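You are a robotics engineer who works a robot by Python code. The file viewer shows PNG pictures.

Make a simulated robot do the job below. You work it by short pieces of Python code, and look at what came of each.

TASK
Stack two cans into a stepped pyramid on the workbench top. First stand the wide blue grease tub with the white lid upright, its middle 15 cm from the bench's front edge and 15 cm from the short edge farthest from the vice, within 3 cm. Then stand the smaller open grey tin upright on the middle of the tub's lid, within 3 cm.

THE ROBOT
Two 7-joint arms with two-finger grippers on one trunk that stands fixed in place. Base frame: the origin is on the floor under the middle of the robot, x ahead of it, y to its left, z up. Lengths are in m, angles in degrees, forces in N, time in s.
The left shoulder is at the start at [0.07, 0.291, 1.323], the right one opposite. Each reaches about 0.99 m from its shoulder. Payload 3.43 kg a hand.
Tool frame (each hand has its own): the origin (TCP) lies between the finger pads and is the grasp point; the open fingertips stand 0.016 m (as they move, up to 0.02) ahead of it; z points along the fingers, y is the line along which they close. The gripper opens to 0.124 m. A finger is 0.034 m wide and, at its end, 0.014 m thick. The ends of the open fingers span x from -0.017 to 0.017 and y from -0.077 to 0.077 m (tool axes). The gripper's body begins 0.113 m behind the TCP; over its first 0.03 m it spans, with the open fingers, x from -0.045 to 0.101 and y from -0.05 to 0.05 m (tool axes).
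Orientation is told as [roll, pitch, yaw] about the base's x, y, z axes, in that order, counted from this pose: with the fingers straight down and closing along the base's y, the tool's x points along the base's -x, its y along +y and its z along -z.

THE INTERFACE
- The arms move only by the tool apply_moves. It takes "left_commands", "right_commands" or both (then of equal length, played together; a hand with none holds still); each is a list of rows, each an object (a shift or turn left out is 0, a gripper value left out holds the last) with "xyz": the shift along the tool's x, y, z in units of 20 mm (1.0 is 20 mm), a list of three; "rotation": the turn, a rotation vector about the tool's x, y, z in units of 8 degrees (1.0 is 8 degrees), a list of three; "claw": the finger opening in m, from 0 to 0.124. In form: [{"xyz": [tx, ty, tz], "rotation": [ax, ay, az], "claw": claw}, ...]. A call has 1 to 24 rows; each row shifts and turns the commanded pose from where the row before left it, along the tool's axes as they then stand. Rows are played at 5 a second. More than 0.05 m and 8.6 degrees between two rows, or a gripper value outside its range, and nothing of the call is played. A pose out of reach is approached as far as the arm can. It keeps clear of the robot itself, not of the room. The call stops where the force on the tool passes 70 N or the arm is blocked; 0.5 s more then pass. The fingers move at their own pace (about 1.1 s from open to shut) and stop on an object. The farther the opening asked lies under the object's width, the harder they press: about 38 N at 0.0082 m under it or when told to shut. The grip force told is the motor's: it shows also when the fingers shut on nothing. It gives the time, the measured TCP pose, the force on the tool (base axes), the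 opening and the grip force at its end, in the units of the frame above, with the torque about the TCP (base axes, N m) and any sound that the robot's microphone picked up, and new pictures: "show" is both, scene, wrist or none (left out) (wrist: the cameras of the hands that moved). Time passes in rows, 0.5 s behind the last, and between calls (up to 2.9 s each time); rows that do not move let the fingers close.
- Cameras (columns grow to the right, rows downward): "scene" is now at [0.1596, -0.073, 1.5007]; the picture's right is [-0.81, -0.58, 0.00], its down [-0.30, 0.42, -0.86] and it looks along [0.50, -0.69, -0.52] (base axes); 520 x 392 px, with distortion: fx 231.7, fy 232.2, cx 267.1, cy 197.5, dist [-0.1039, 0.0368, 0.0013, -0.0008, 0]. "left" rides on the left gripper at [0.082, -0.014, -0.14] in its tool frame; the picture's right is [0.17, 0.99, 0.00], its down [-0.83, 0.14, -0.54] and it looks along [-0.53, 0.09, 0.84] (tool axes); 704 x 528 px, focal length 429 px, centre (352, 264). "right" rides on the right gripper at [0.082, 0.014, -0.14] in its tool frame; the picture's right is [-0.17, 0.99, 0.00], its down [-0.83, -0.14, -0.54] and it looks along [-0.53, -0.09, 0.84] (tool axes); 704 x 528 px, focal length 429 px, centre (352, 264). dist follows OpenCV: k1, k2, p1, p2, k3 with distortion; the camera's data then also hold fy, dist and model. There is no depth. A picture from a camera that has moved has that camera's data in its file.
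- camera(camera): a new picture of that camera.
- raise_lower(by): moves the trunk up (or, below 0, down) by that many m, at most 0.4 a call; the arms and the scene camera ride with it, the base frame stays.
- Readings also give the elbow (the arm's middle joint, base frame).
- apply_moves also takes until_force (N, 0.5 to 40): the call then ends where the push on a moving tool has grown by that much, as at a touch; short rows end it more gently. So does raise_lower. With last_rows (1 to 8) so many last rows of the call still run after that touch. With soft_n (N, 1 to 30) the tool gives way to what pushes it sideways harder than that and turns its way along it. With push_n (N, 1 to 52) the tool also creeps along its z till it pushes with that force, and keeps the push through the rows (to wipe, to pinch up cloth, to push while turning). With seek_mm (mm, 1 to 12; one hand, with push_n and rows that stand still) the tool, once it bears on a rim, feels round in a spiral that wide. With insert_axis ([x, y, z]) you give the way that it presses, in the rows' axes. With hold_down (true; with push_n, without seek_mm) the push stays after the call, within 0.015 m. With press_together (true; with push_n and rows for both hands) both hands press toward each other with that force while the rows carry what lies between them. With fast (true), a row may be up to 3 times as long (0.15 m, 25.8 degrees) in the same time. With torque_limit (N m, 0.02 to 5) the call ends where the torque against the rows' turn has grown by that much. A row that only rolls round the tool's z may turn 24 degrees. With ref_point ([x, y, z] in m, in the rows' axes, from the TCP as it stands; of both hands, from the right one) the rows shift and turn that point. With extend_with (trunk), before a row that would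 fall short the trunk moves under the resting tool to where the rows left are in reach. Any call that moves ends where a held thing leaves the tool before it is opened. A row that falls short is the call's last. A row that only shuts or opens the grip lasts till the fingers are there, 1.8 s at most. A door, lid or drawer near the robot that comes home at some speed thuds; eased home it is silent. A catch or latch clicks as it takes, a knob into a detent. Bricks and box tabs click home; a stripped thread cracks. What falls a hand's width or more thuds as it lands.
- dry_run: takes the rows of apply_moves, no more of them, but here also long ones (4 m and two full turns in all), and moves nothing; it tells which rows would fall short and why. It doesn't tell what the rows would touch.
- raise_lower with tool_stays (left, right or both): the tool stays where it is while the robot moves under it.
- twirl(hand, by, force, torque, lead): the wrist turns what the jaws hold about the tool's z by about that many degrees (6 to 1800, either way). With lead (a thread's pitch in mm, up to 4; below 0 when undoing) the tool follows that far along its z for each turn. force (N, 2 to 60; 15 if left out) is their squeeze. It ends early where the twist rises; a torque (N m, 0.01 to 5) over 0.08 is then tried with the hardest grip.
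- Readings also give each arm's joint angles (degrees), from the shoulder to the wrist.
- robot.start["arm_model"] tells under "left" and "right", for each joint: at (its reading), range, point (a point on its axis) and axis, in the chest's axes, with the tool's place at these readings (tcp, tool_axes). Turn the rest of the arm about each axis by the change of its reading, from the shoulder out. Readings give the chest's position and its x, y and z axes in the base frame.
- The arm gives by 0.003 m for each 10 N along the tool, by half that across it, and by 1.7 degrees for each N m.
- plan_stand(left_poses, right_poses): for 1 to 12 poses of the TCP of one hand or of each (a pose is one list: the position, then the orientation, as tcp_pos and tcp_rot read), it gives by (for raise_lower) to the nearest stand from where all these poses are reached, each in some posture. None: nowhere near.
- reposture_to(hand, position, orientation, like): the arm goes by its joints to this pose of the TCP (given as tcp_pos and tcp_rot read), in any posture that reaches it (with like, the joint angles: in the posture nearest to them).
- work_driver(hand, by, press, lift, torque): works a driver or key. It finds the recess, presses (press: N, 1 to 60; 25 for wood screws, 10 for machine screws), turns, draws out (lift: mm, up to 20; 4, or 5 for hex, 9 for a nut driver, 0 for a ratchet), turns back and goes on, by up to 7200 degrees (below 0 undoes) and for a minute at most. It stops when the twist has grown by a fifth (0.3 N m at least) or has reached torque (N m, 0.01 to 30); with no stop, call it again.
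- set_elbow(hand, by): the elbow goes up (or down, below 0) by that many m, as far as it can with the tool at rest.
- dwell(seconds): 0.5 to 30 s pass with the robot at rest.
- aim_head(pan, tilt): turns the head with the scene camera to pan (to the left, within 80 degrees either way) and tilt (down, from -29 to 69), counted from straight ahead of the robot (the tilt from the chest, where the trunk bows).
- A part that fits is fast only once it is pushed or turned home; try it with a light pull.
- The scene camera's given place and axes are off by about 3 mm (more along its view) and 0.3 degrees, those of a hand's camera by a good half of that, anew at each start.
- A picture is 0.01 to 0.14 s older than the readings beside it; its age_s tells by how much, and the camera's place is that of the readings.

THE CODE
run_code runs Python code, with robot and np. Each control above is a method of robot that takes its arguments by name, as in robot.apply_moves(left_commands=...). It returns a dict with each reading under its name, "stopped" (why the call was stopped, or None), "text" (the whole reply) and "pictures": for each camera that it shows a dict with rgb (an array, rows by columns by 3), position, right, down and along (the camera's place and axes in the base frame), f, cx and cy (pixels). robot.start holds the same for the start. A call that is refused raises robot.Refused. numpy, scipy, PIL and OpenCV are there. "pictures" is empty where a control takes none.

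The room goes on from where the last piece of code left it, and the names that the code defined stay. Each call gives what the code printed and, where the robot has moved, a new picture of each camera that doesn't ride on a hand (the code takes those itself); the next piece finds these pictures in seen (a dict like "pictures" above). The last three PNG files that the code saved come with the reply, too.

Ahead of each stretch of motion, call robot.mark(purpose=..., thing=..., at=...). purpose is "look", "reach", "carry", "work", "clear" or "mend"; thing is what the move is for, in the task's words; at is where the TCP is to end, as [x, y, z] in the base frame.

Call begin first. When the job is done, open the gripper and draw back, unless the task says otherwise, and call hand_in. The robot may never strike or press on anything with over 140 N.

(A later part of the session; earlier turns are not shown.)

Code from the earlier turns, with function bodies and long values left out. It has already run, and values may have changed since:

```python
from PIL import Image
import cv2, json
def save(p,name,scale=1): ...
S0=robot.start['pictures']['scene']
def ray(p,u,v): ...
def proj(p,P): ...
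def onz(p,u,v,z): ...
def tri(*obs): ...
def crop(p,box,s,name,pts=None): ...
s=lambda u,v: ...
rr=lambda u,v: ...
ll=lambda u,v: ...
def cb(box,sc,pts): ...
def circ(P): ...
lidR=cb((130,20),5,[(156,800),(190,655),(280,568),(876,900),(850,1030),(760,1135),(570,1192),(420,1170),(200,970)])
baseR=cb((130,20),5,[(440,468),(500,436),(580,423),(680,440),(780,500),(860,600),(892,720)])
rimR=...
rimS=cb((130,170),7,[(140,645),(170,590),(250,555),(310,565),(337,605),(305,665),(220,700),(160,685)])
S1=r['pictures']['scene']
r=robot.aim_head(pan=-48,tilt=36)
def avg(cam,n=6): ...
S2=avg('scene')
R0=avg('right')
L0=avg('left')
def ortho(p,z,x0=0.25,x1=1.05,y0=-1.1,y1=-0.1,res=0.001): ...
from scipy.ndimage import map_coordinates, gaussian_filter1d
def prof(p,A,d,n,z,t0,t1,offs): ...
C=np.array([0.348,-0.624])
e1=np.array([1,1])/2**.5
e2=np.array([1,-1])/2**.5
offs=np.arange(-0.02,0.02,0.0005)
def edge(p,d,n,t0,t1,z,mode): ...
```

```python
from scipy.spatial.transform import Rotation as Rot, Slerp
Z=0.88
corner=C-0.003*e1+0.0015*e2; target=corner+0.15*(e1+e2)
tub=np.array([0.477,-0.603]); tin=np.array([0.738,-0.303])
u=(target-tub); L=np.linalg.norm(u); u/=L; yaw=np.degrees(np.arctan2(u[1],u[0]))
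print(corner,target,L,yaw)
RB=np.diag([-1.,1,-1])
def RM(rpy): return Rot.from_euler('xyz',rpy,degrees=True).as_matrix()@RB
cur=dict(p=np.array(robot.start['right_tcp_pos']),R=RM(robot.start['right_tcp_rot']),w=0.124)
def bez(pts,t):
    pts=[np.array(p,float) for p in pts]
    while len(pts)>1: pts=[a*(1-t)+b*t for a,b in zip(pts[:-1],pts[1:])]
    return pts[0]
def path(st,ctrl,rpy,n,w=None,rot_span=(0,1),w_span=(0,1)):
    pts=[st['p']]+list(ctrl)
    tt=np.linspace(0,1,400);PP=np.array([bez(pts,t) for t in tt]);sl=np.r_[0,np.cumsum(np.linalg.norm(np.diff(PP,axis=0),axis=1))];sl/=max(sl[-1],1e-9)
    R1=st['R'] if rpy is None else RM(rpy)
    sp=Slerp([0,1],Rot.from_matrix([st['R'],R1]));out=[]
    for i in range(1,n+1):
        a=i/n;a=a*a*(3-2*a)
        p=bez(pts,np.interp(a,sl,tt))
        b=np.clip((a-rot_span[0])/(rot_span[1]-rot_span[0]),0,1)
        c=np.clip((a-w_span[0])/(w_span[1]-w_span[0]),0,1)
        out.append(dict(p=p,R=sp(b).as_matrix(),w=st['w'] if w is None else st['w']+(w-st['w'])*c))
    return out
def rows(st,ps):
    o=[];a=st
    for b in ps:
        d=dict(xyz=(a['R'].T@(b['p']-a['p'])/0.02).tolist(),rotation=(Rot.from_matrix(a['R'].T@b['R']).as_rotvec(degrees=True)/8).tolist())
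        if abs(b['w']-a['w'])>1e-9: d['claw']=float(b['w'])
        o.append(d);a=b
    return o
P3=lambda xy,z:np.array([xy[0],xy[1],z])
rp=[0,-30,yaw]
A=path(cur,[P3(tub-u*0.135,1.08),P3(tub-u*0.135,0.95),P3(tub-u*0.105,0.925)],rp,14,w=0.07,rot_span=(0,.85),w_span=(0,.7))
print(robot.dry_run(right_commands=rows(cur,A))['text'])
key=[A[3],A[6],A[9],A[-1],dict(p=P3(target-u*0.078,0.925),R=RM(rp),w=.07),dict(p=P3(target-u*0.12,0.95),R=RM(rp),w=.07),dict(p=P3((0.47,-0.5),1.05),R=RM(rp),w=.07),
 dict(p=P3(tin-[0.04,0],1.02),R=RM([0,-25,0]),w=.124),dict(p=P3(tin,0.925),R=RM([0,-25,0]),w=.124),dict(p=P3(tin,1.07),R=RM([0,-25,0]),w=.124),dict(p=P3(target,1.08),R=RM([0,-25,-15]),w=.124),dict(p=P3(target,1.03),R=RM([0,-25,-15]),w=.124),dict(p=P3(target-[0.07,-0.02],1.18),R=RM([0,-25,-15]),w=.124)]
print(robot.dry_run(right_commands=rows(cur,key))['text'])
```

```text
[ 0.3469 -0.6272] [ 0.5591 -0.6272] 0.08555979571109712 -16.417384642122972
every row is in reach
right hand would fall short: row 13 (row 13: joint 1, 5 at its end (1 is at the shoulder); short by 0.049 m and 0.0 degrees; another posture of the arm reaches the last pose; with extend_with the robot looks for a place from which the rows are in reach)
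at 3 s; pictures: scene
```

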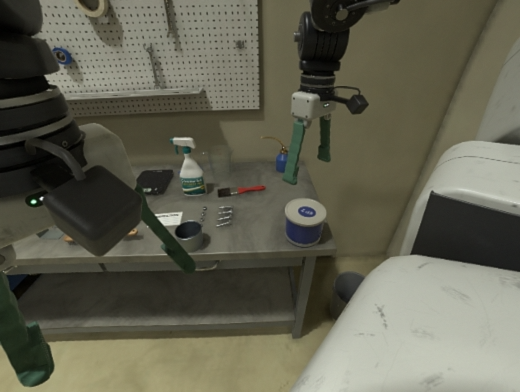

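```python
def go(ps,**kw):
    global cur
    r=robot.apply_moves(right_commands=rows(cur,ps),**kw)
    if r['stopped']:
        print('STOPPED',r['stopped']); cur=dict(p=np.array(r['right_tcp_pos']),R=RM(r['right_tcp_rot']),w=ps[-1]['w'])
    else: cur=dict(ps[-1])
    print('\n'.join(l for l in r['text'].split('\n') if not l.startswith('left')))
    print('commanded',cur['p'])
    return r
robot.mark(purpose='reach',thing='the blue grease tub',at=A[-1]['p'].tolist())
r=go(A,show='wrist'); R1=avg('right',4); save(R1,'a.png',1.5)
```

```text
t: 6.0
right_tcp_pos: [0.3773, -0.5739, 0.9237]
right_tcp_rot: [0.2, -29.9, -16.3]
right_ft_force: [0.3, -0.7, 0.7]
right_torque: [0.03, 0.01, 0.01]
right_width: 0.0701
right_finger_force: 0.0
right_joint angles: [54.4, 104.1, -71.1, 131.2, -22.9, -32.4, 119.2]
right_elbow: [0.0452, -0.6738, 1.3857]
right joints allow a turn about the tool's z of: [50.0, -290.0]
trunk travel left (down, up): [-0.477, 0.113]
chest position: [0.0506, 0.0005, 1.3322]
chest axes: [[0.9059, 0.0, -0.4235], [0.0, 1.0, 0.0001], [0.4235, -0.0001, 0.9059]]
head pan, tilt: [-48.1, 36.1]
commanded [ 0.3763 -0.5733  0.925 ]
at 6 s; pictures: scene, a.png
```

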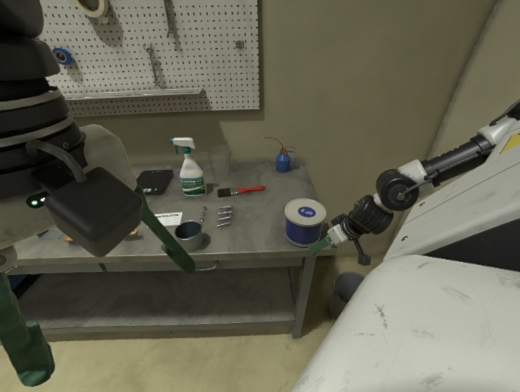

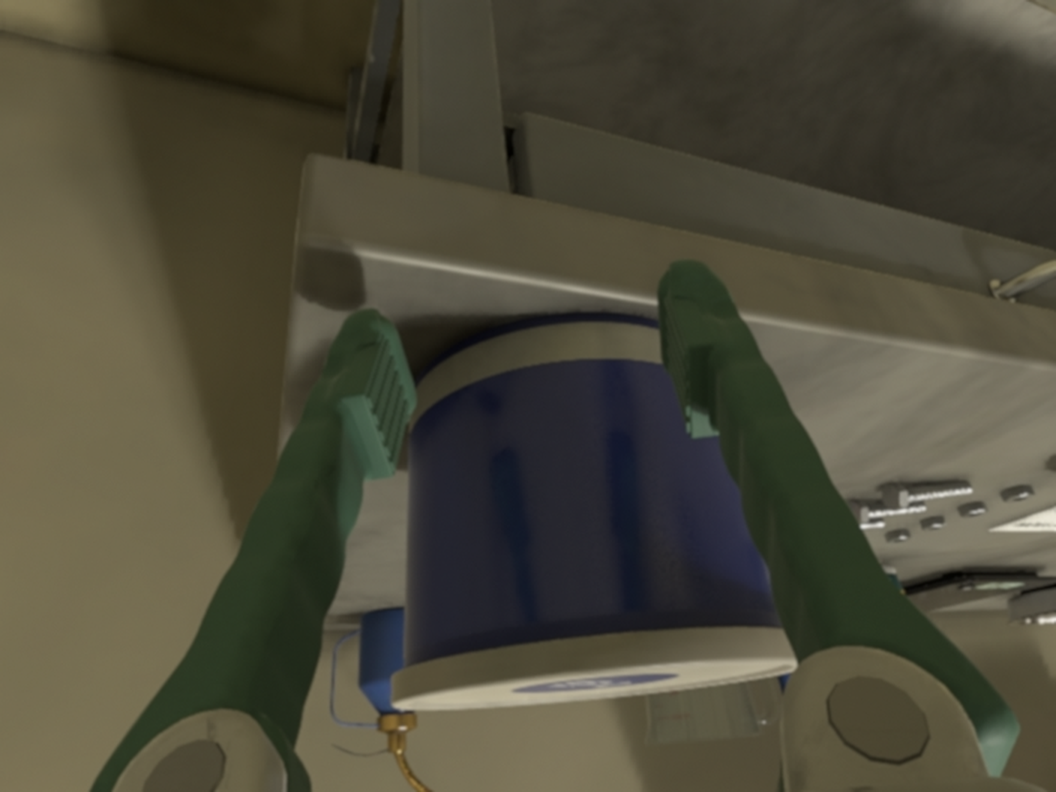

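```python
q=lambda p,u,v:(p,(u+.5)/1.5-.5,(v+.5)/1.5-.5)
print(R1['position'])
print('corner',tri(q(R1,299,240),(R0,*cb((130,20),5,[(322,140)])[0])))
print('lid',tri(q(R1,595,684),(R0,*cb((130,20),5,[(517,851)])[0])))
print('nut',tri(q(R1,1017,494),q(R0,681,499)),tri(q(R1,897,537),q(R0,616,557)))
print('card',tri(q(R1,988,531),q(R0,687,581)))
for z in (0.876,0.88,0.884):
    print(z,[round(float((onz(*q(R1,a,b),z)[:2]-corner)@e2),4) for a,b in [(380,255),(500,275),(620,297),(800,324),(950,348)]],[round(float((onz(*q(R1,a,b),z)[:2]-corner)@e1),4) for a,b in [(293,290),(285,370),(279,440)]])
def ring(c,r,z,n=90):
    a=np.linspace(0,2*np.pi,n,endpoint=False);return np.c_[c[0]+r*np.cos(a),c[1]+r*np.sin(a),np.full(n,z)]
pts=[(ring(tub,.066,.88),(255,0,0)),(ring(tub,.071,.988),(0,255,0))]
crop(R1,(180,130,580,500),3,'a.png',pts)
crop(R0,(130,20,350,280),4,'b.png',pts)
crop(S2,(270,185,345,265),10,'c.png',pts)
```

```text
[ 0.2452 -0.5216  1.005 ]
corner (array([ 0.3481, -0.6276,  0.8783]), [0.0009825478065689944, 0.000982547806568778])
lid (array([ 0.4675, -0.5975,  0.9916]), [8.533182764288596e-05, 8.533182764291793e-05])
nut (array([ 0.7909, -0.3758,  0.8837]), [0.0008648057805162137, 0.0008648057805161479]) (array([ 0.8629, -0.4499,  0.8845]), [0.0010055258455521547, 0.0010055258455522263])
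card (array([ 0.9176, -0.374 ,  0.8822]), [0.0009628588038374623, 0.0009628588038374813])
0.876 [0.004, 0.0041, 0.0052, 0.0039, 0.0034] [0.001, 0.0006, 0.0004]
0.88 [-0.0007, -0.0006, 0.0005, -0.0008, -0.0012] [0.001, 0.0006, 0.0005]
0.884 [-0.0053, -0.0052, -0.0042, -0.0054, -0.0059] [0.0011, 0.0007, 0.0006]
at 6 s; pictures: a.png, b.png, c.png
```

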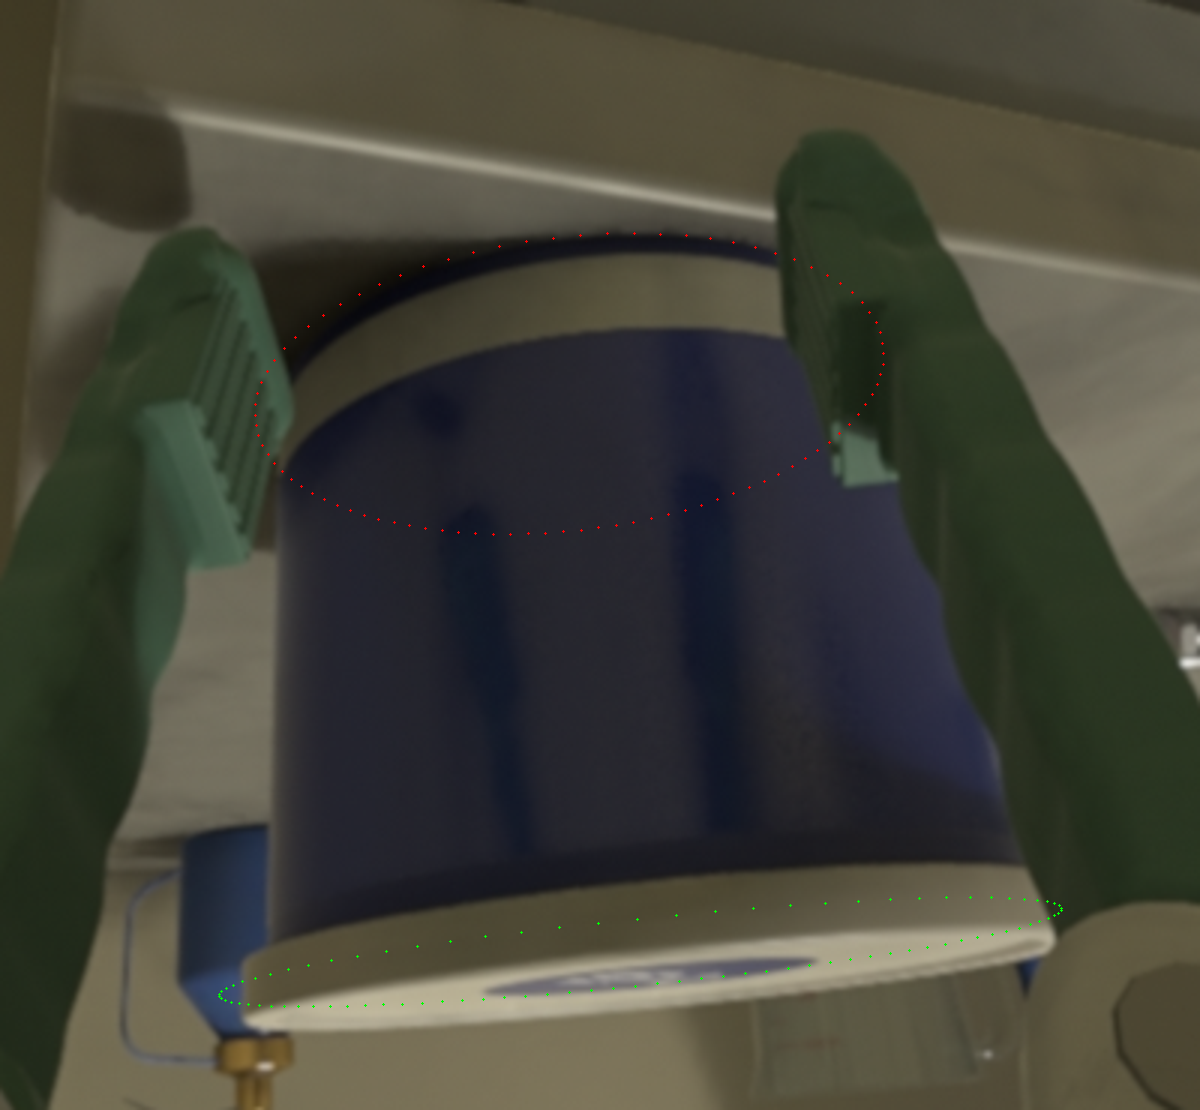

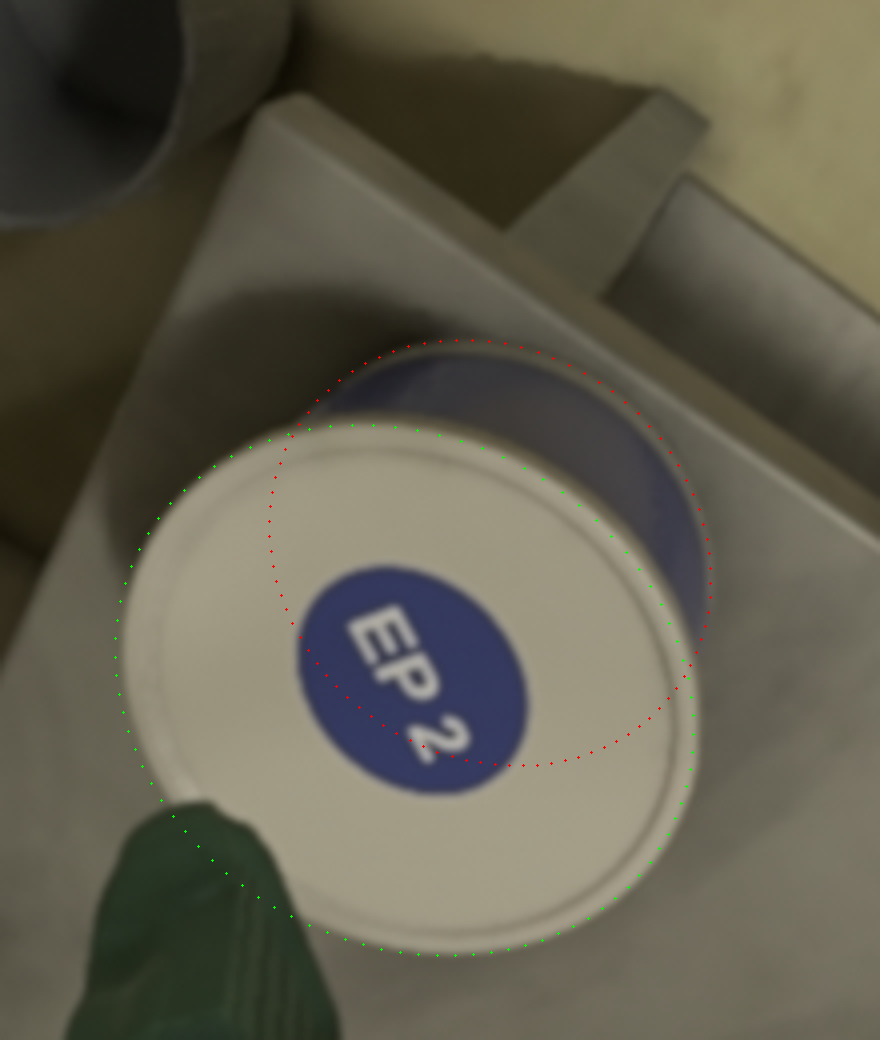

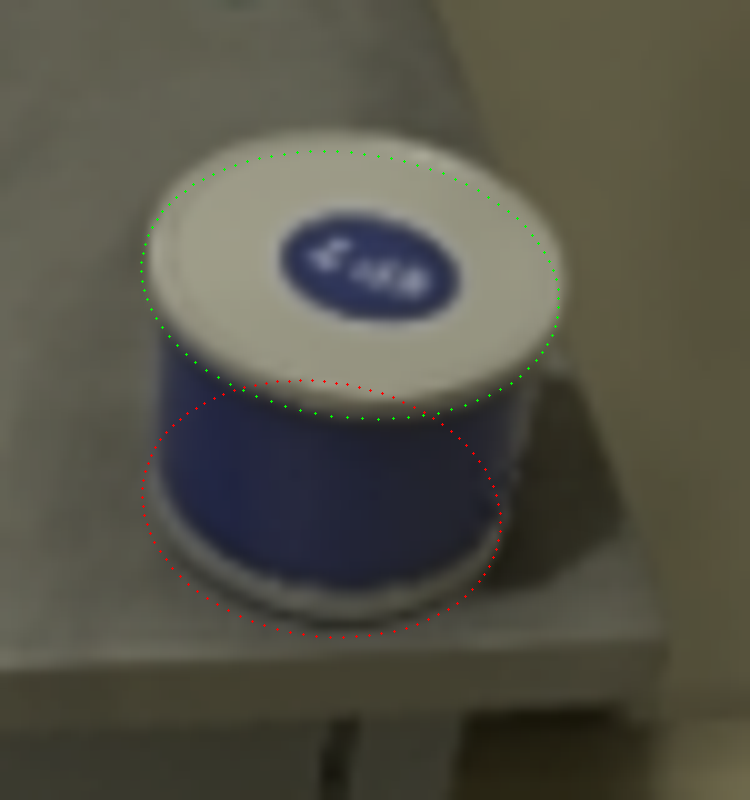

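```python
end=P3(target-u*0.075,0.921)
n=12
B=[dict(p=cur['p']+(end-cur['p'])*i/n,R=cur['R'],w=cur['w']) for i in range(1,n+1)]
for i,b in enumerate(B): b['p'][2]=0.923 if i==0 else 0.921
robot.mark(purpose='work',thing='the blue grease tub',at=end.tolist())
r=go(B,until_force=30); R2=avg('right',4); S3=avg('scene',4)
pts=[(ring(target,.064,.88),(255,0,0)),(ring(target,.069,.993),(0,255,0))]
crop(R2,(130,60,630,510),2,'a.png',pts)
crop(S3,(250,175,345,265),9,'b.png',pts)
```

```text
t: 11.1
right_tcp_pos: [0.4852, -0.6056, 0.9215]
right_tcp_rot: [0.1, -29.8, -16.3]
right_ft_force: [-3.3, 0.8, 0.7]
right_torque: [-0.06, -0.04, -0.15]
right_width: 0.0701
right_finger_force: 1.0
right_joint angles: [59.4, 90.3, -58.3, 113.8, -41.8, -26.0, 120.0]
right_elbow: [0.1005, -0.6768, 1.3141]
right joints allow a turn about the tool's z of: [50.0, -290.0]
trunk travel left (down, up): [-0.477, 0.113]
chest position: [0.0502, 0.0007, 1.3322]
chest axes: [[0.906, 0.0, -0.4233], [0.0, 1.0, 0.0], [0.4233, 0.0, 0.906]]
head pan, tilt: [-48.1, 36.1]
commanded [ 0.4871 -0.606   0.921 ]
at 11 s; pictures: scene, a.png, b.png
```

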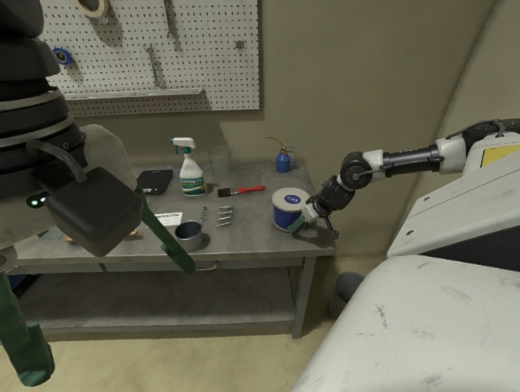

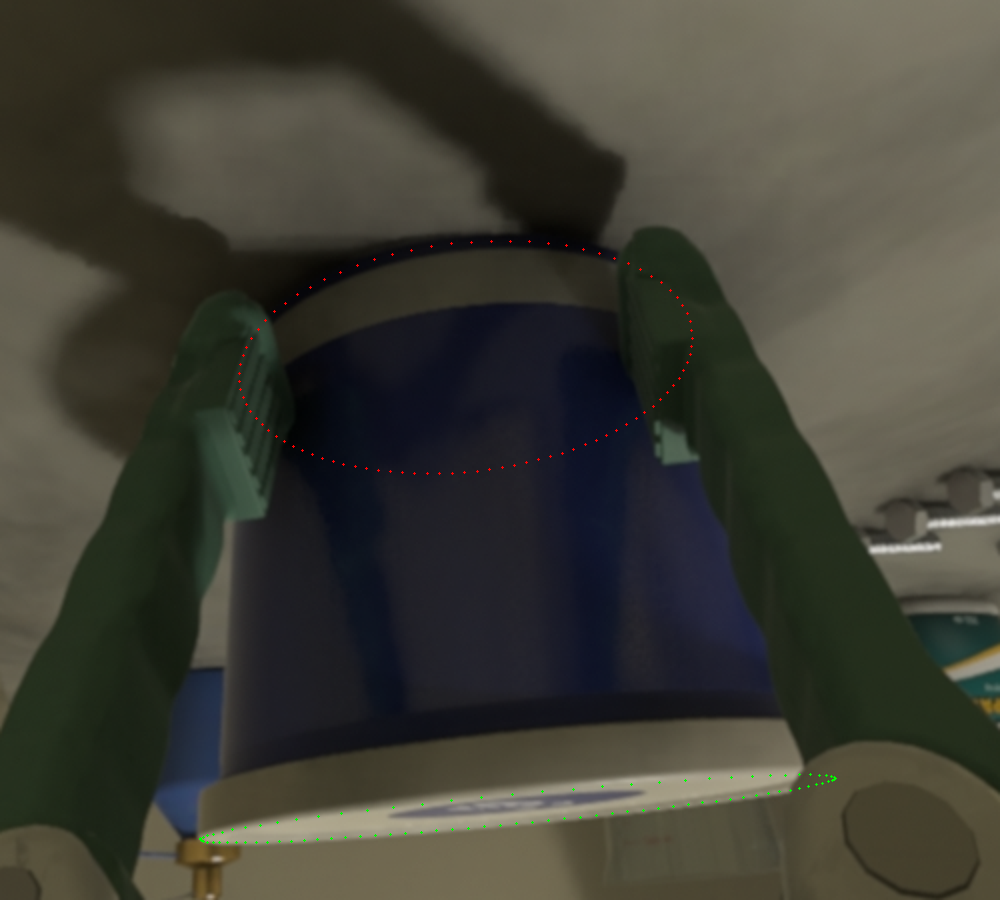

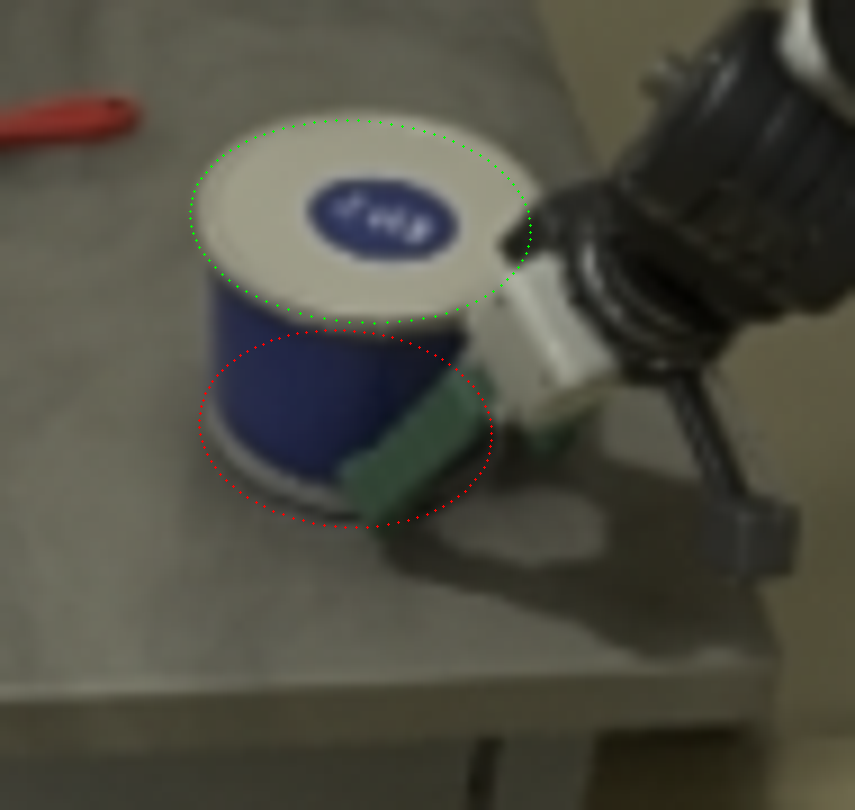

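```python
tubn=target-u*0.003
rg=[0,-20,0]; Rg=RM(rg)
g=P3(tin,0.922); pre=g-Rg[:,2]*0.095
Cp=path(cur,[P3(target-u*0.17,0.95),P3((0.45,-0.42),1.04),pre],rg,16,w=0.124,rot_span=(0.15,.95),w_span=(0.35,.9))
def handpts(s):
    w=s['w'];o=[]
    for zz in np.linspace(-0.113,0.02,10):
        for x in (-.017,.017):
            for y in (w/2,w/2+.015,-w/2,-w/2-.015): o.append((x,y,zz))
    for x in np.linspace(-.045,.11,6):
        for y in (-.05,0,.05): o.append((x,y,-.113))
    return s['p']+np.array(o)@s['R'].T
def clr(P,c,rad,top):
    dr=np.linalg.norm(P[:,:2]-c,axis=1)-rad;dz=P[:,2]-top
    return np.where((dr>0)&(dz>0),np.hypot(dr,dz),np.maximum(dr,dz)).min()
for s_ in Cp: 
    P=handpts(s_);print(s_['p'],round(s_['w'],3),round(clr(P,tubn,.069,.995),3),round(clr(P,tin,.045,.955),3))
key=Cp+[dict(p=g,R=Rg,w=.124),dict(p=P3(tin,1.05),R=Rg,w=.124),dict(p=P3((tin+tubn)/2,1.08),R=Rg,w=.124),dict(p=P3(tubn,1.06),R=RM([0,-20,-15]),w=.124),dict(p=P3(tubn,1.03),R=RM([0,-20,-15]),w=.124),dict(p=P3(tubn-[0.03,-0.01],1.12),R=RM([0,-20,-15]),w=.124),dict(p=P3(tubn-[0.06,-0.02],1.17),R=RM([0,-20,-15]),w=.124)]
print(robot.dry_run(right_commands=rows(cur,key))['text'])
print(max(np.linalg.norm(x['xyz'])*.02 for x in rows(cur,Cp)))
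```

```text
[ 0.4824 -0.6044  0.9226] 0.07 -0.006 0.294
[ 0.47   -0.5984  0.928 ] 0.07 0.004 0.298
[ 0.4552 -0.5844  0.9384] 0.07 0.018 0.298
[ 0.4464 -0.5604  0.9533] 0.07 0.03 0.289
[ 0.4487 -0.5294  0.9698] 0.07 0.036 0.268
[ 0.4622 -0.4957  0.9848] 0.07 0.043 0.239
[ 0.4842 -0.4621  0.9972] 0.076 0.054 0.204
[ 0.5124 -0.4303  1.0064] 0.085 0.07 0.167
[ 0.5442 -0.4013  1.0125] 0.094 0.092 0.131
[ 0.5775 -0.3757  1.0158] 0.103 0.116 0.099
[ 0.6103 -0.3539  1.0169] 0.111 0.138 0.075
[ 0.6407 -0.3359  1.0163] 0.118 0.158 0.058
[ 0.6669 -0.3217  1.0148] 0.124 0.178 0.051
[ 0.6875 -0.3115  1.0131] 0.124 0.195 0.048
[ 0.7008 -0.3052  1.0118] 0.124 0.206 0.044
[ 0.7055 -0.303   1.0113] 0.124 0.21 0.043
right hand would fall short: row 23 (row 23: joint 1, 5 at its end (1 is at the shoulder); short by 0.036 m and 0.0 degrees; another posture of the arm reaches the last pose; with extend_with the robot looks for a place from which the rows are in reach)
0.043481036090617604
at 11 s; pictures: scene
```

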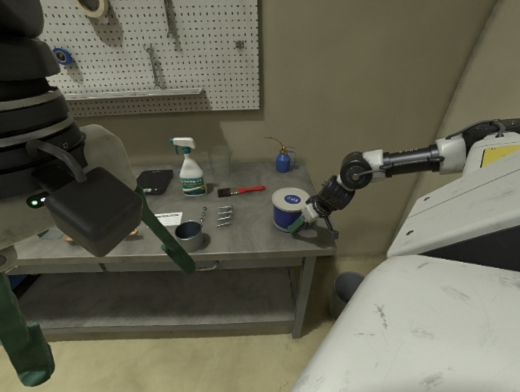

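```python
robot.mark(purpose='reach',thing='the open grey tin',at=g.tolist())
r=go(Cp); R3=avg('right',4); S4=avg('scene',4)
pts=[(ring(tin,.045,.88),(255,0,0)),(ring(tin,.045,.95),(0,255,0))]
crop(R3,(0,0,704,528),2,'a.png',pts)
crop(S4,(250,175,345,265),9,'b.png',[(ring(target,.064,.88),(255,0,0)),(ring(target,.069,.993),(0,255,0))])
```

```text
t: 15.2
right_tcp_pos: [0.7048, -0.3026, 1.0102]
right_tcp_rot: [0.4, -20.0, -0.3]
right_ft_force: [0.0, 0.2, 0.8]
right_torque: [0.0, -0.01, -0.02]
right_width: 0.124
right_finger_force: 0.0
right_joint angles: [118.4, 36.9, -96.7, 84.9, -71.8, -11.6, 137.0]
right_elbow: [0.3913, -0.4947, 1.338]
right joints allow a turn about the tool's z of: [40.0, -330.0]
trunk travel left (down, up): [-0.477, 0.113]
chest position: [0.0506, 0.0006, 1.3319]
chest axes: [[0.9057, 0.0001, -0.4239], [-0.0001, 1.0, 0.0], [0.4239, 0.0, 0.9057]]
head pan, tilt: [-48.1, 36.1]
commanded [ 0.7055 -0.303   1.0113]
at 15 s; pictures: scene, a.png, b.png
```

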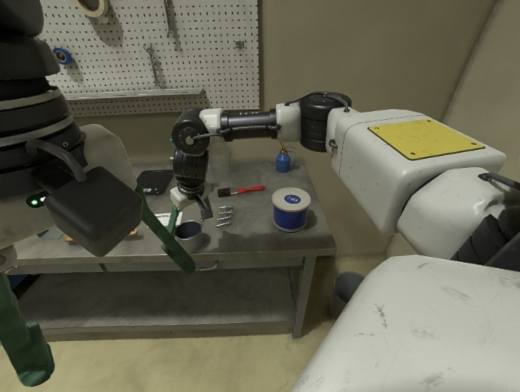

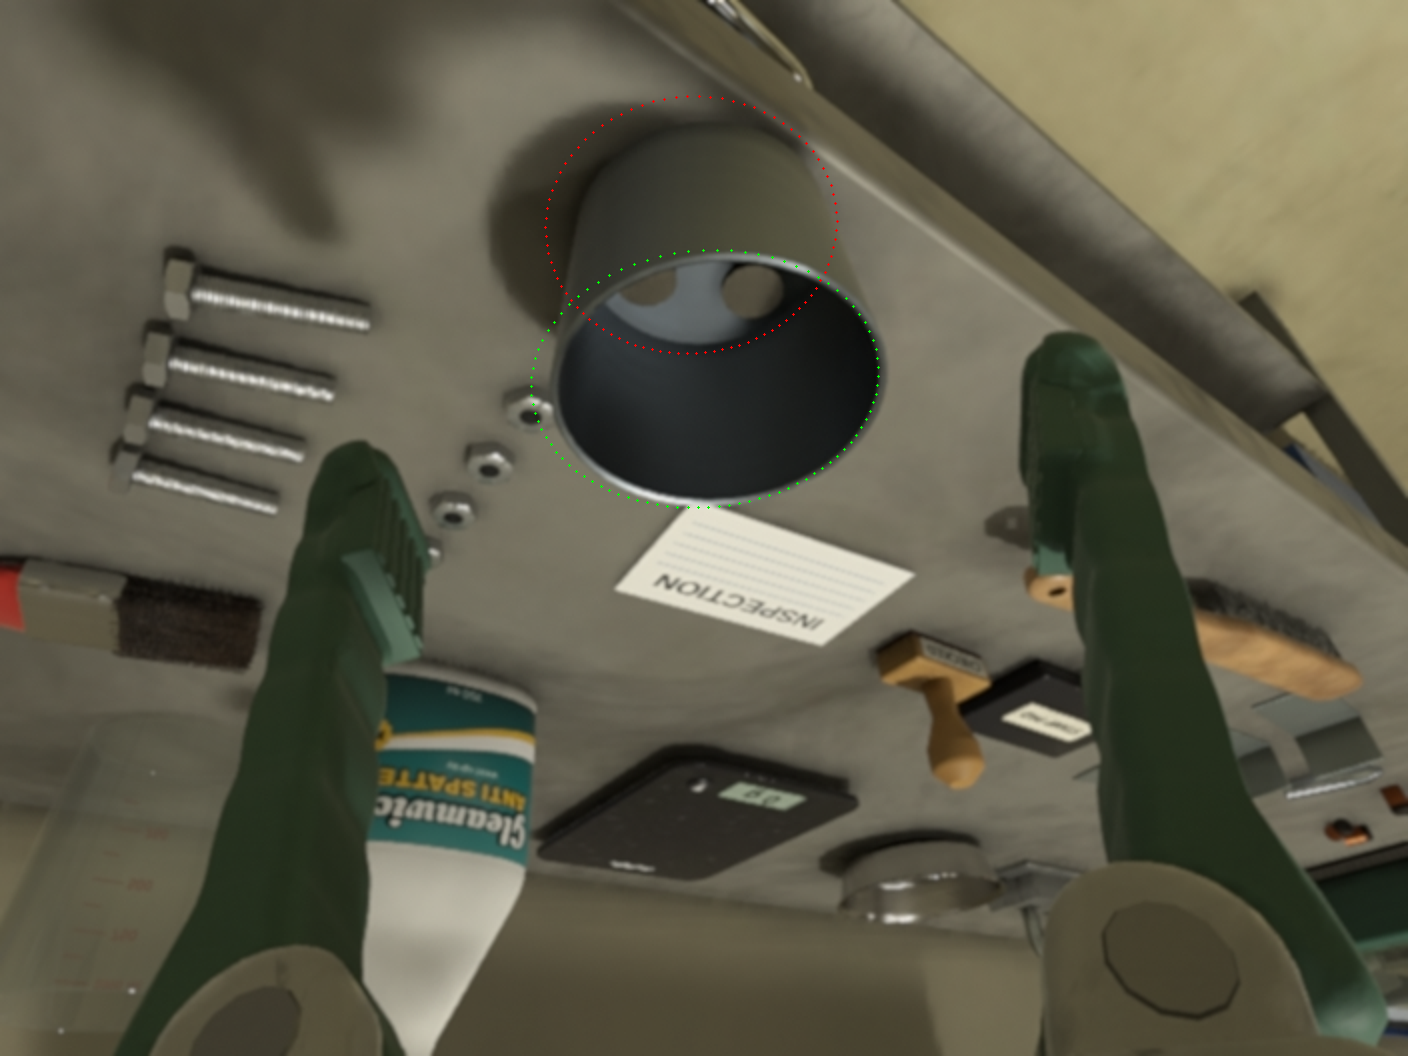

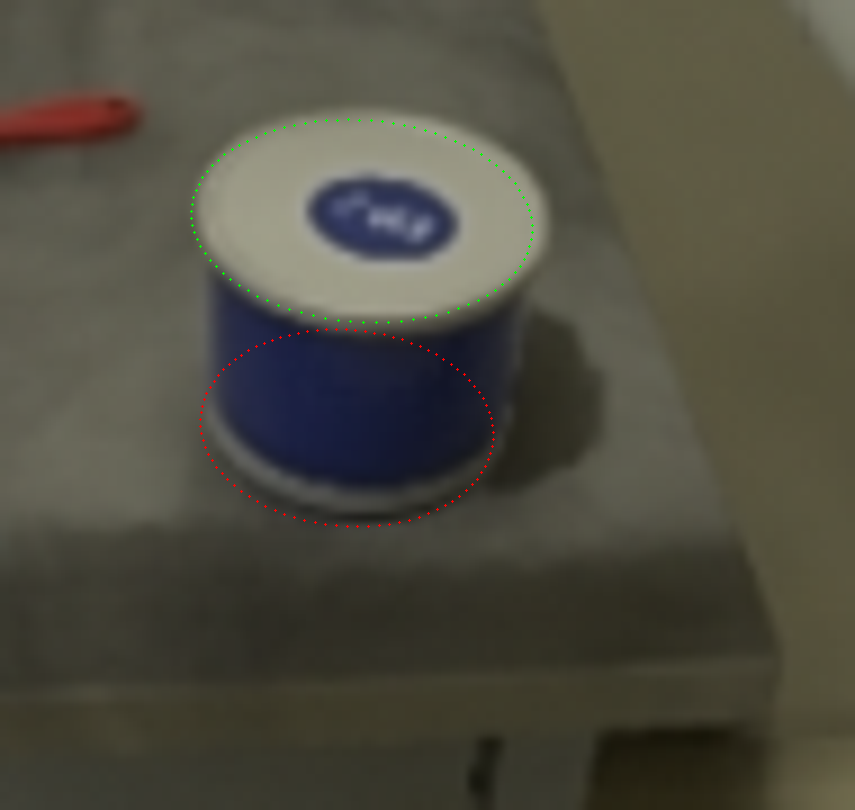

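```python
crop(R3,(255,45,460,270),5,'a.png')
rim3=cb((0,0),2,[(551,385),(570,322),(630,274),(730,252),(810,267),(868,312),(887,370),(865,440),(790,492),(700,507),(620,490),(570,447)])
for z in (0.944,0.948,0.952,0.956): print(z,circ([onz(R3,*k,z) for k in rim3]),circ([onz(R0,*k,z) for k in rimR]))
```

```text
0.944 (array([ 0.7449, -0.2999]), np.float64(0.046226329496756806), np.float64(0.0009085074600224813)) (array([ 0.7427, -0.3004]), np.float64(0.04538166227313787), np.float64(0.0012816119534536999))
0.948 (array([ 0.741 , -0.2996]), np.float64(0.045137370026859226), np.float64(0.0008871056352765458)) (array([ 0.7389, -0.3019]), np.float64(0.04496919544947815), np.float64(0.0012699635830509329))
0.952 (array([ 0.7371, -0.2993]), np.float64(0.04404841055697226), np.float64(0.0008657038105417125)) (array([ 0.7351, -0.3033]), np.float64(0.04455672862582144), np.float64(0.0012583152126540362))
0.956 (array([ 0.7333, -0.2991]), np.float64(0.04295945108708478), np.float64(0.0008443019858066225)) (array([ 0.7313, -0.3047]), np.float64(0.04414426180216248), np.float64(0.001246666842250027))
at 15 s; pictures: a.png
```

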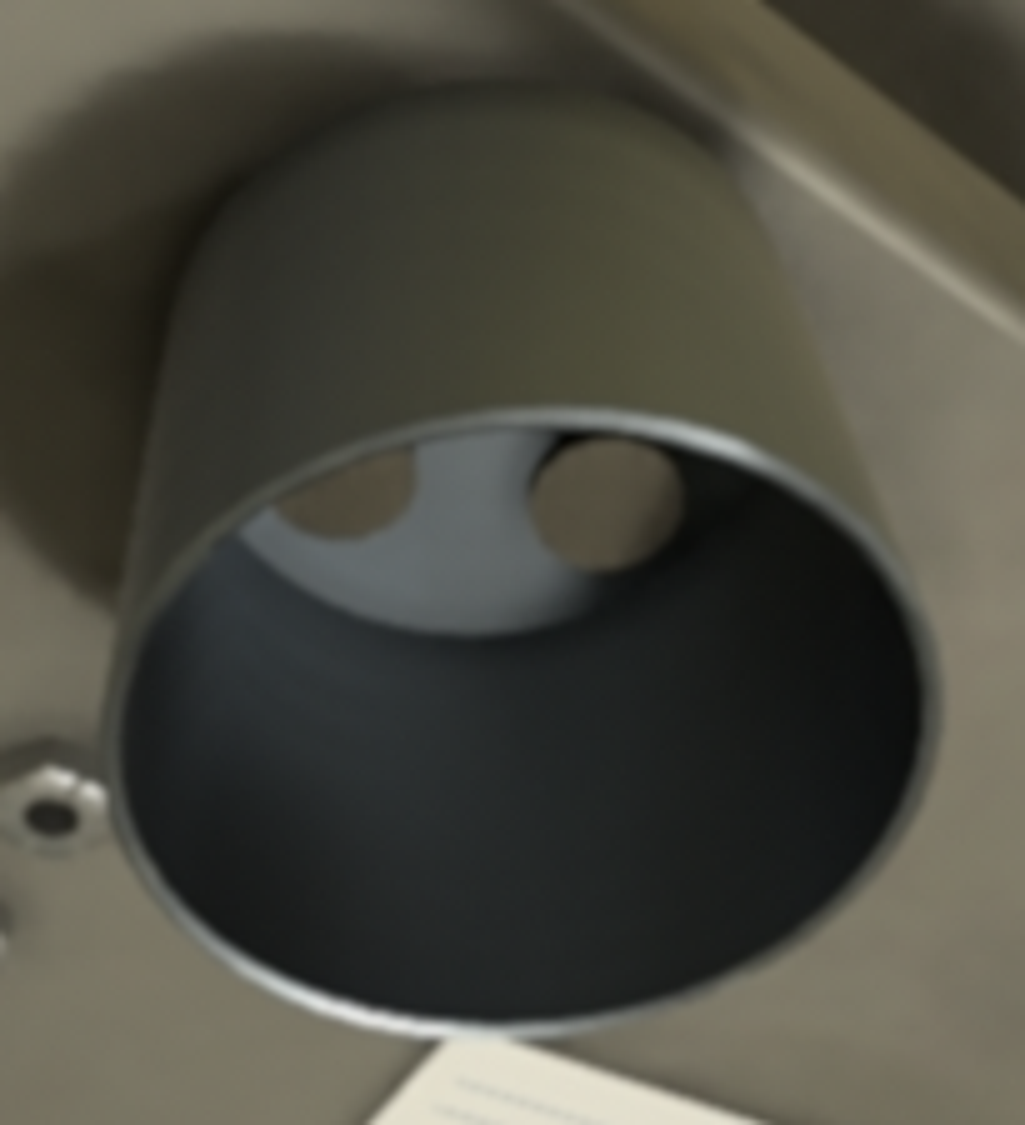

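```python
tin=np.array([0.742,-0.300]); g=P3(tin,0.921)
D=path(cur,[g],None,7)
D+= [dict(D[-1],w=0.080),dict(D[-1],w=0.080),dict(D[-1],w=0.080)]
robot.mark(purpose='reach',thing='the open grey tin',at=g.tolist())
r=go(D); R4=avg('right',4)
crop(R4,(0,0,704,528),2,'a.png',[(ring(tin,.041,.88),(255,0,0)),(ring(tin,.045,.947),(0,255,0))])
gp=np.array(r['right_tcp_pos'])
```

```text
t: 18.4
right_tcp_pos: [0.7414, -0.3002, 0.922]
right_tcp_rot: [0.3, -20.1, -0.2]
right_ft_force: [-0.1, -0.8, 0.5]
right_mean force: [-0.05, -0.16, 0.54]
right_torque: [0.02, 0.02, -0.04]
right_width: 0.0946
right_finger_force: 38.0
right_joint angles: [110.7, 31.1, -100.1, 70.8, -61.3, -12.2, 128.6]
right_elbow: [0.4134, -0.4618, 1.2923]
right joints allow a turn about the tool's z of: [50.0, -320.0]
trunk travel left (down, up): [-0.477, 0.113]
chest position: [0.0515, -0.0001, 1.3321]
chest axes: [[0.9053, 0.0, -0.4248], [0.0, 1.0, 0.0], [0.4248, 0.0, 0.9053]]
head pan, tilt: [-48.1, 36.1]
commanded [ 0.742 -0.3    0.921]
at 18 s; pictures: scene, a.png
```

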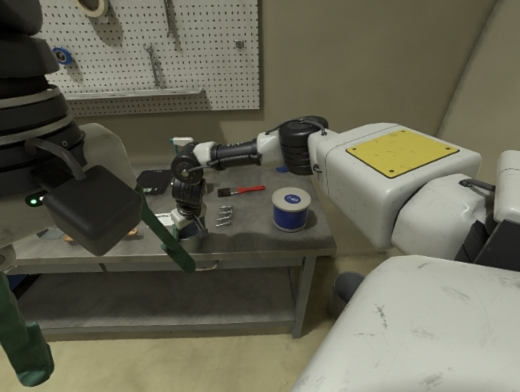

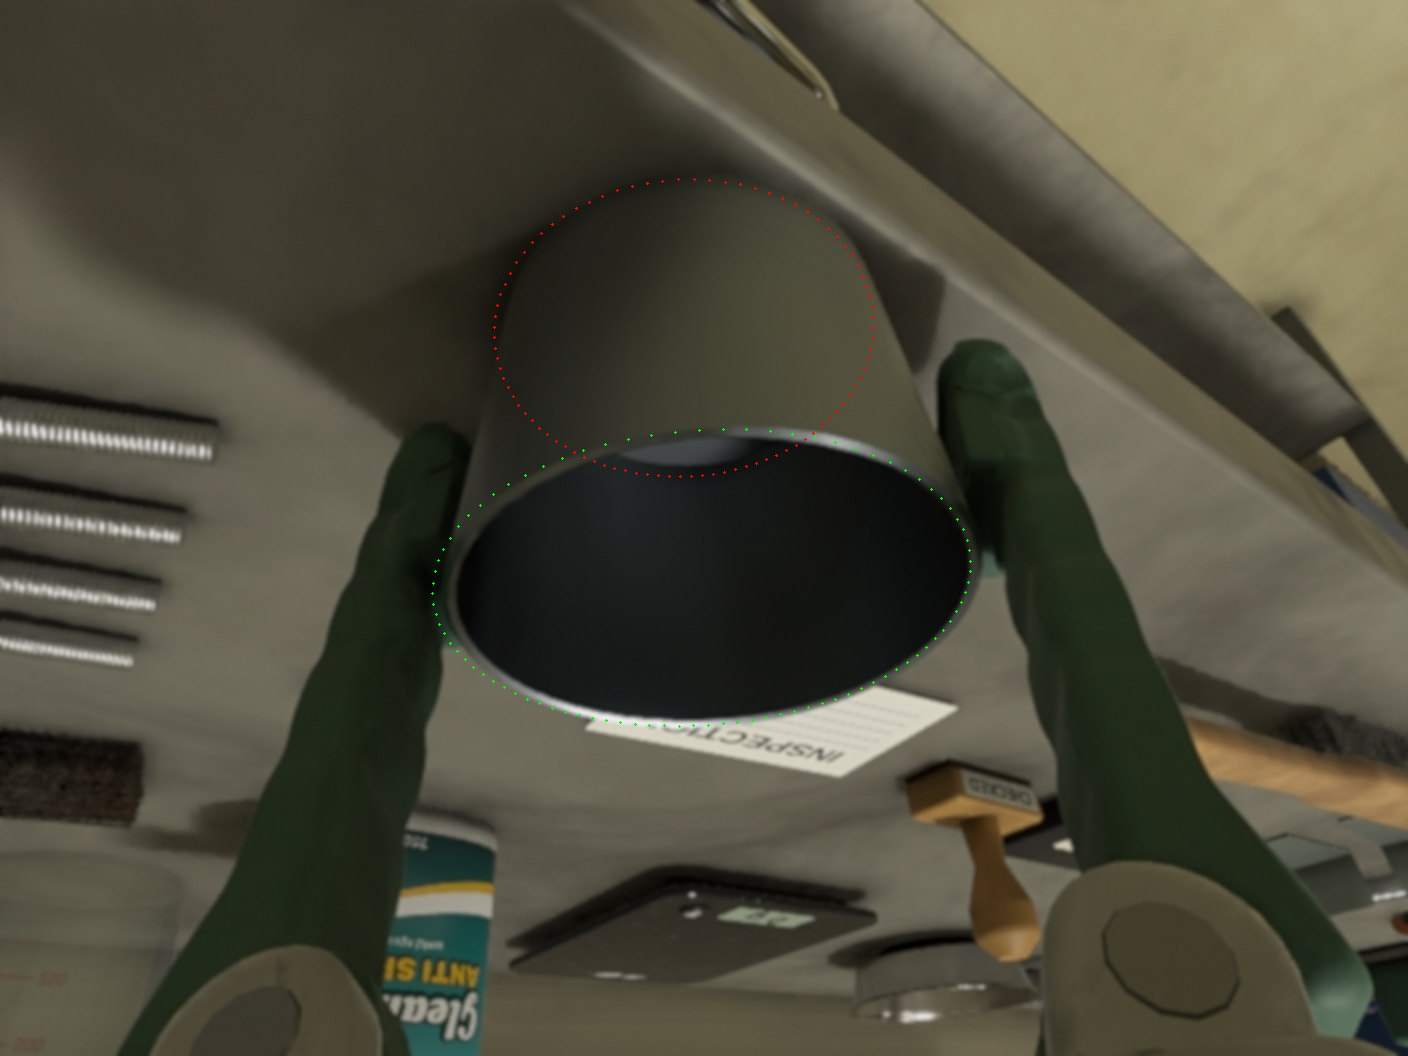

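```python
tubn=np.array([0.556,-0.627])
rpl=[0,-20,-10]
E=path(cur,[P3(tin,1.08),P3((0.68,-0.42),1.09),P3((0.585,-0.58),1.085),P3(tubn,1.055)],rpl,18,rot_span=(0.2,.95))
cl=[clr(ring(s_['p'][:2],.045,s_['p'][2]-.042),tubn,.07,.995) for s_ in E]; print(np.array(cl))
t=robot.dry_run(right_commands=rows(cur,E))['text'];print(t)
if min(cl)>0.012 and 'every row' in t:
    robot.mark(purpose='carry',thing='the open grey tin',at=P3(tubn,1.035).tolist())
    r=go(E); R5=avg('right',4); S5=avg('scene',4)
    tp=np.array(r['right_tcp_pos'])
    pts=[(ring(tubn,.069,.993),(255,255,0)),(ring(tp[:2],.041,tp[2]-.042),(255,0,0)),(ring(tp[:2],.045,tp[2]+.025),(0,255,0))]
    crop(R5,(0,0,704,528),2,'a.png',pts); crop(S5,(245,155,345,255),9,'b.png',pts)
```

```text
[0.2612 0.2607 0.2585 0.2525 0.2399 0.2183 0.1889 0.1556 0.1207 0.0866
 0.0569 0.0406 0.0379 0.0341 0.0294 0.0243 0.0199 0.018 ]
every row is in reach
t: 22.3
right_tcp_pos: [0.5552, -0.627, 1.0552]
right_tcp_rot: [0.2, -19.9, -10.2]
right_ft_force: [0.1, -0.1, -1.4]
right_torque: [0.0, -0.03, 0.02]
right_width: 0.0946
right_finger_force: 37.9
right_joint angles: [133.6, 78.3, -105.4, 95.1, -74.3, -4.7, 116.0]
right_elbow: [0.1743, -0.6615, 1.3505]
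right joints allow a turn about the tool's z of: [50.0, -290.0]
trunk travel left (down, up): [-0.477, 0.113]
chest position: [0.0522, -0.0004, 1.3305]
chest axes: [[0.9047, 0.0001, -0.4261], [0.0, 1.0, 0.0002], [0.4261, -0.0001, 0.9047]]
head pan, tilt: [-48.1, 36.1]
commanded [ 0.556 -0.627  1.055]
at 22 s; pictures: scene, a.png, b.png
```

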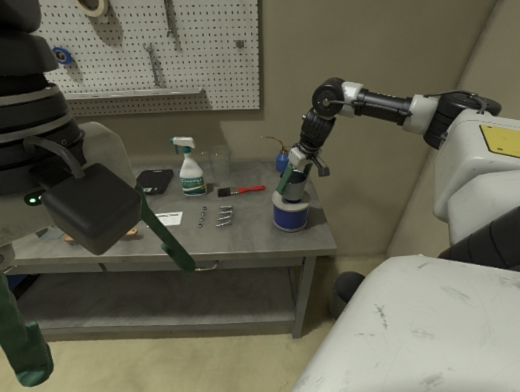

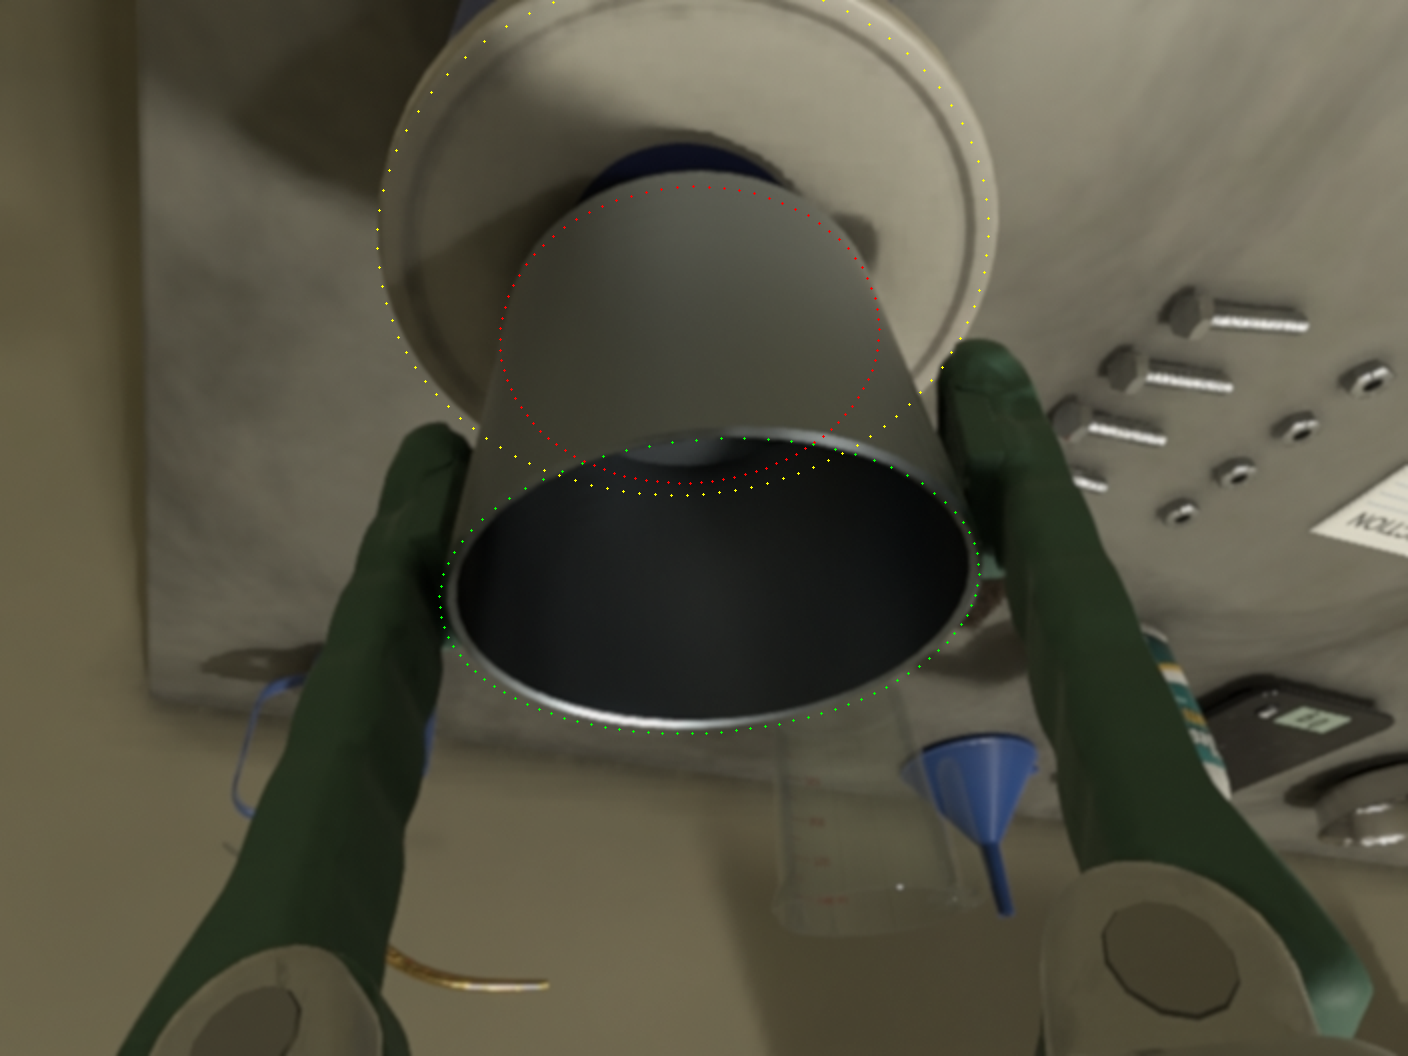

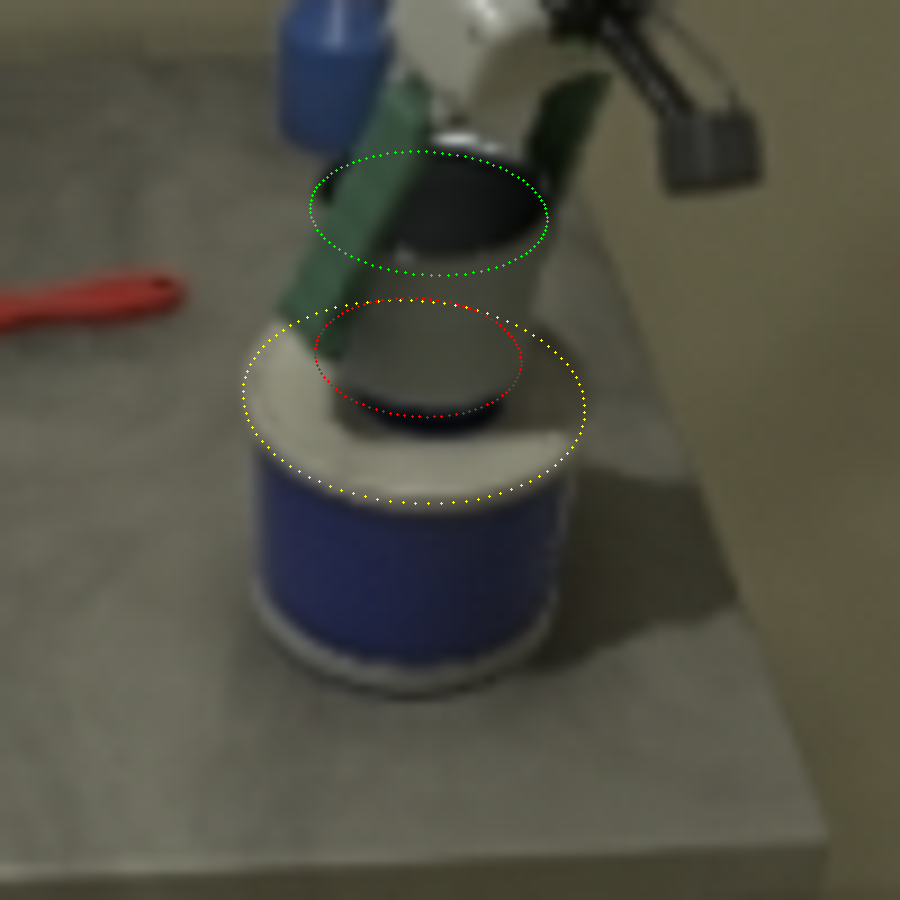

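```python
F=[dict(cur,p=P3(tubn,z)) for z in (1.050,1.045,1.041,1.0385,1.036,1.034,1.032,1.030,1.028,1.026)]
robot.mark(purpose='carry',thing='the open grey tin',at=P3(tubn,1.035).tolist())
r=go(F,until_force=4); R6=avg('right',3); save(R6,'a.png',1.5)
G=[dict(cur,w=0.124)]
back=np.array([np.cos(np.radians(-10)),np.sin(np.radians(-10))])
G+=path(G[0],[P3(tubn-back*0.025,1.10),P3(tubn-back*0.13,1.125)],None,9)
print(robot.dry_run(right_commands=rows(cur,G))['text'])
```

```text
STOPPED stopped in row 6 (right hand): the force on the tool changed by as much as was asked; the commanded pose now lies on the row's line, as far along as the tool got
t: 24.1
right_tcp_pos: [0.5561, -0.6271, 1.0375]
right_tcp_rot: [0.2, -19.9, -10.2]
right_ft_force: [-0.6, 0.6, 0.6]
right_torque: [0.03, -0.03, 0.02]
right_width: 0.0946
right_finger_force: 38.1
right_joint angles: [131.3, 78.5, -105.7, 95.2, -71.8, -5.5, 115.9]
right_elbow: [0.1729, -0.6633, 1.3432]
right joints allow a turn about the tool's z of: [50.0, -290.0]
trunk travel left (down, up): [-0.477, 0.114]
chest position: [0.052, -0.0002, 1.3305]
chest axes: [[0.9047, 0.0, -0.426], [0.0, 1.0, 0.0], [0.426, 0.0, 0.9047]]
head pan, tilt: [-48.1, 36.1]
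stopped in row 6 (right hand): the force on the tool changed by as much as was asked; the commanded pose now lies on the row's line, as far along as the tool got
commanded [ 0.5561 -0.6271  1.0375]
right hand would fall short: row 7, 8, 9, 10 (row 7: joint 1, 5 at its end (1 is at the shoulder); short by 0.025 m and 0.0 degrees; another posture of the arm reaches the last pose; with extend_with the robot looks for a place from which the rows are in reach)
at 24 s; pictures: scene, a.png
```

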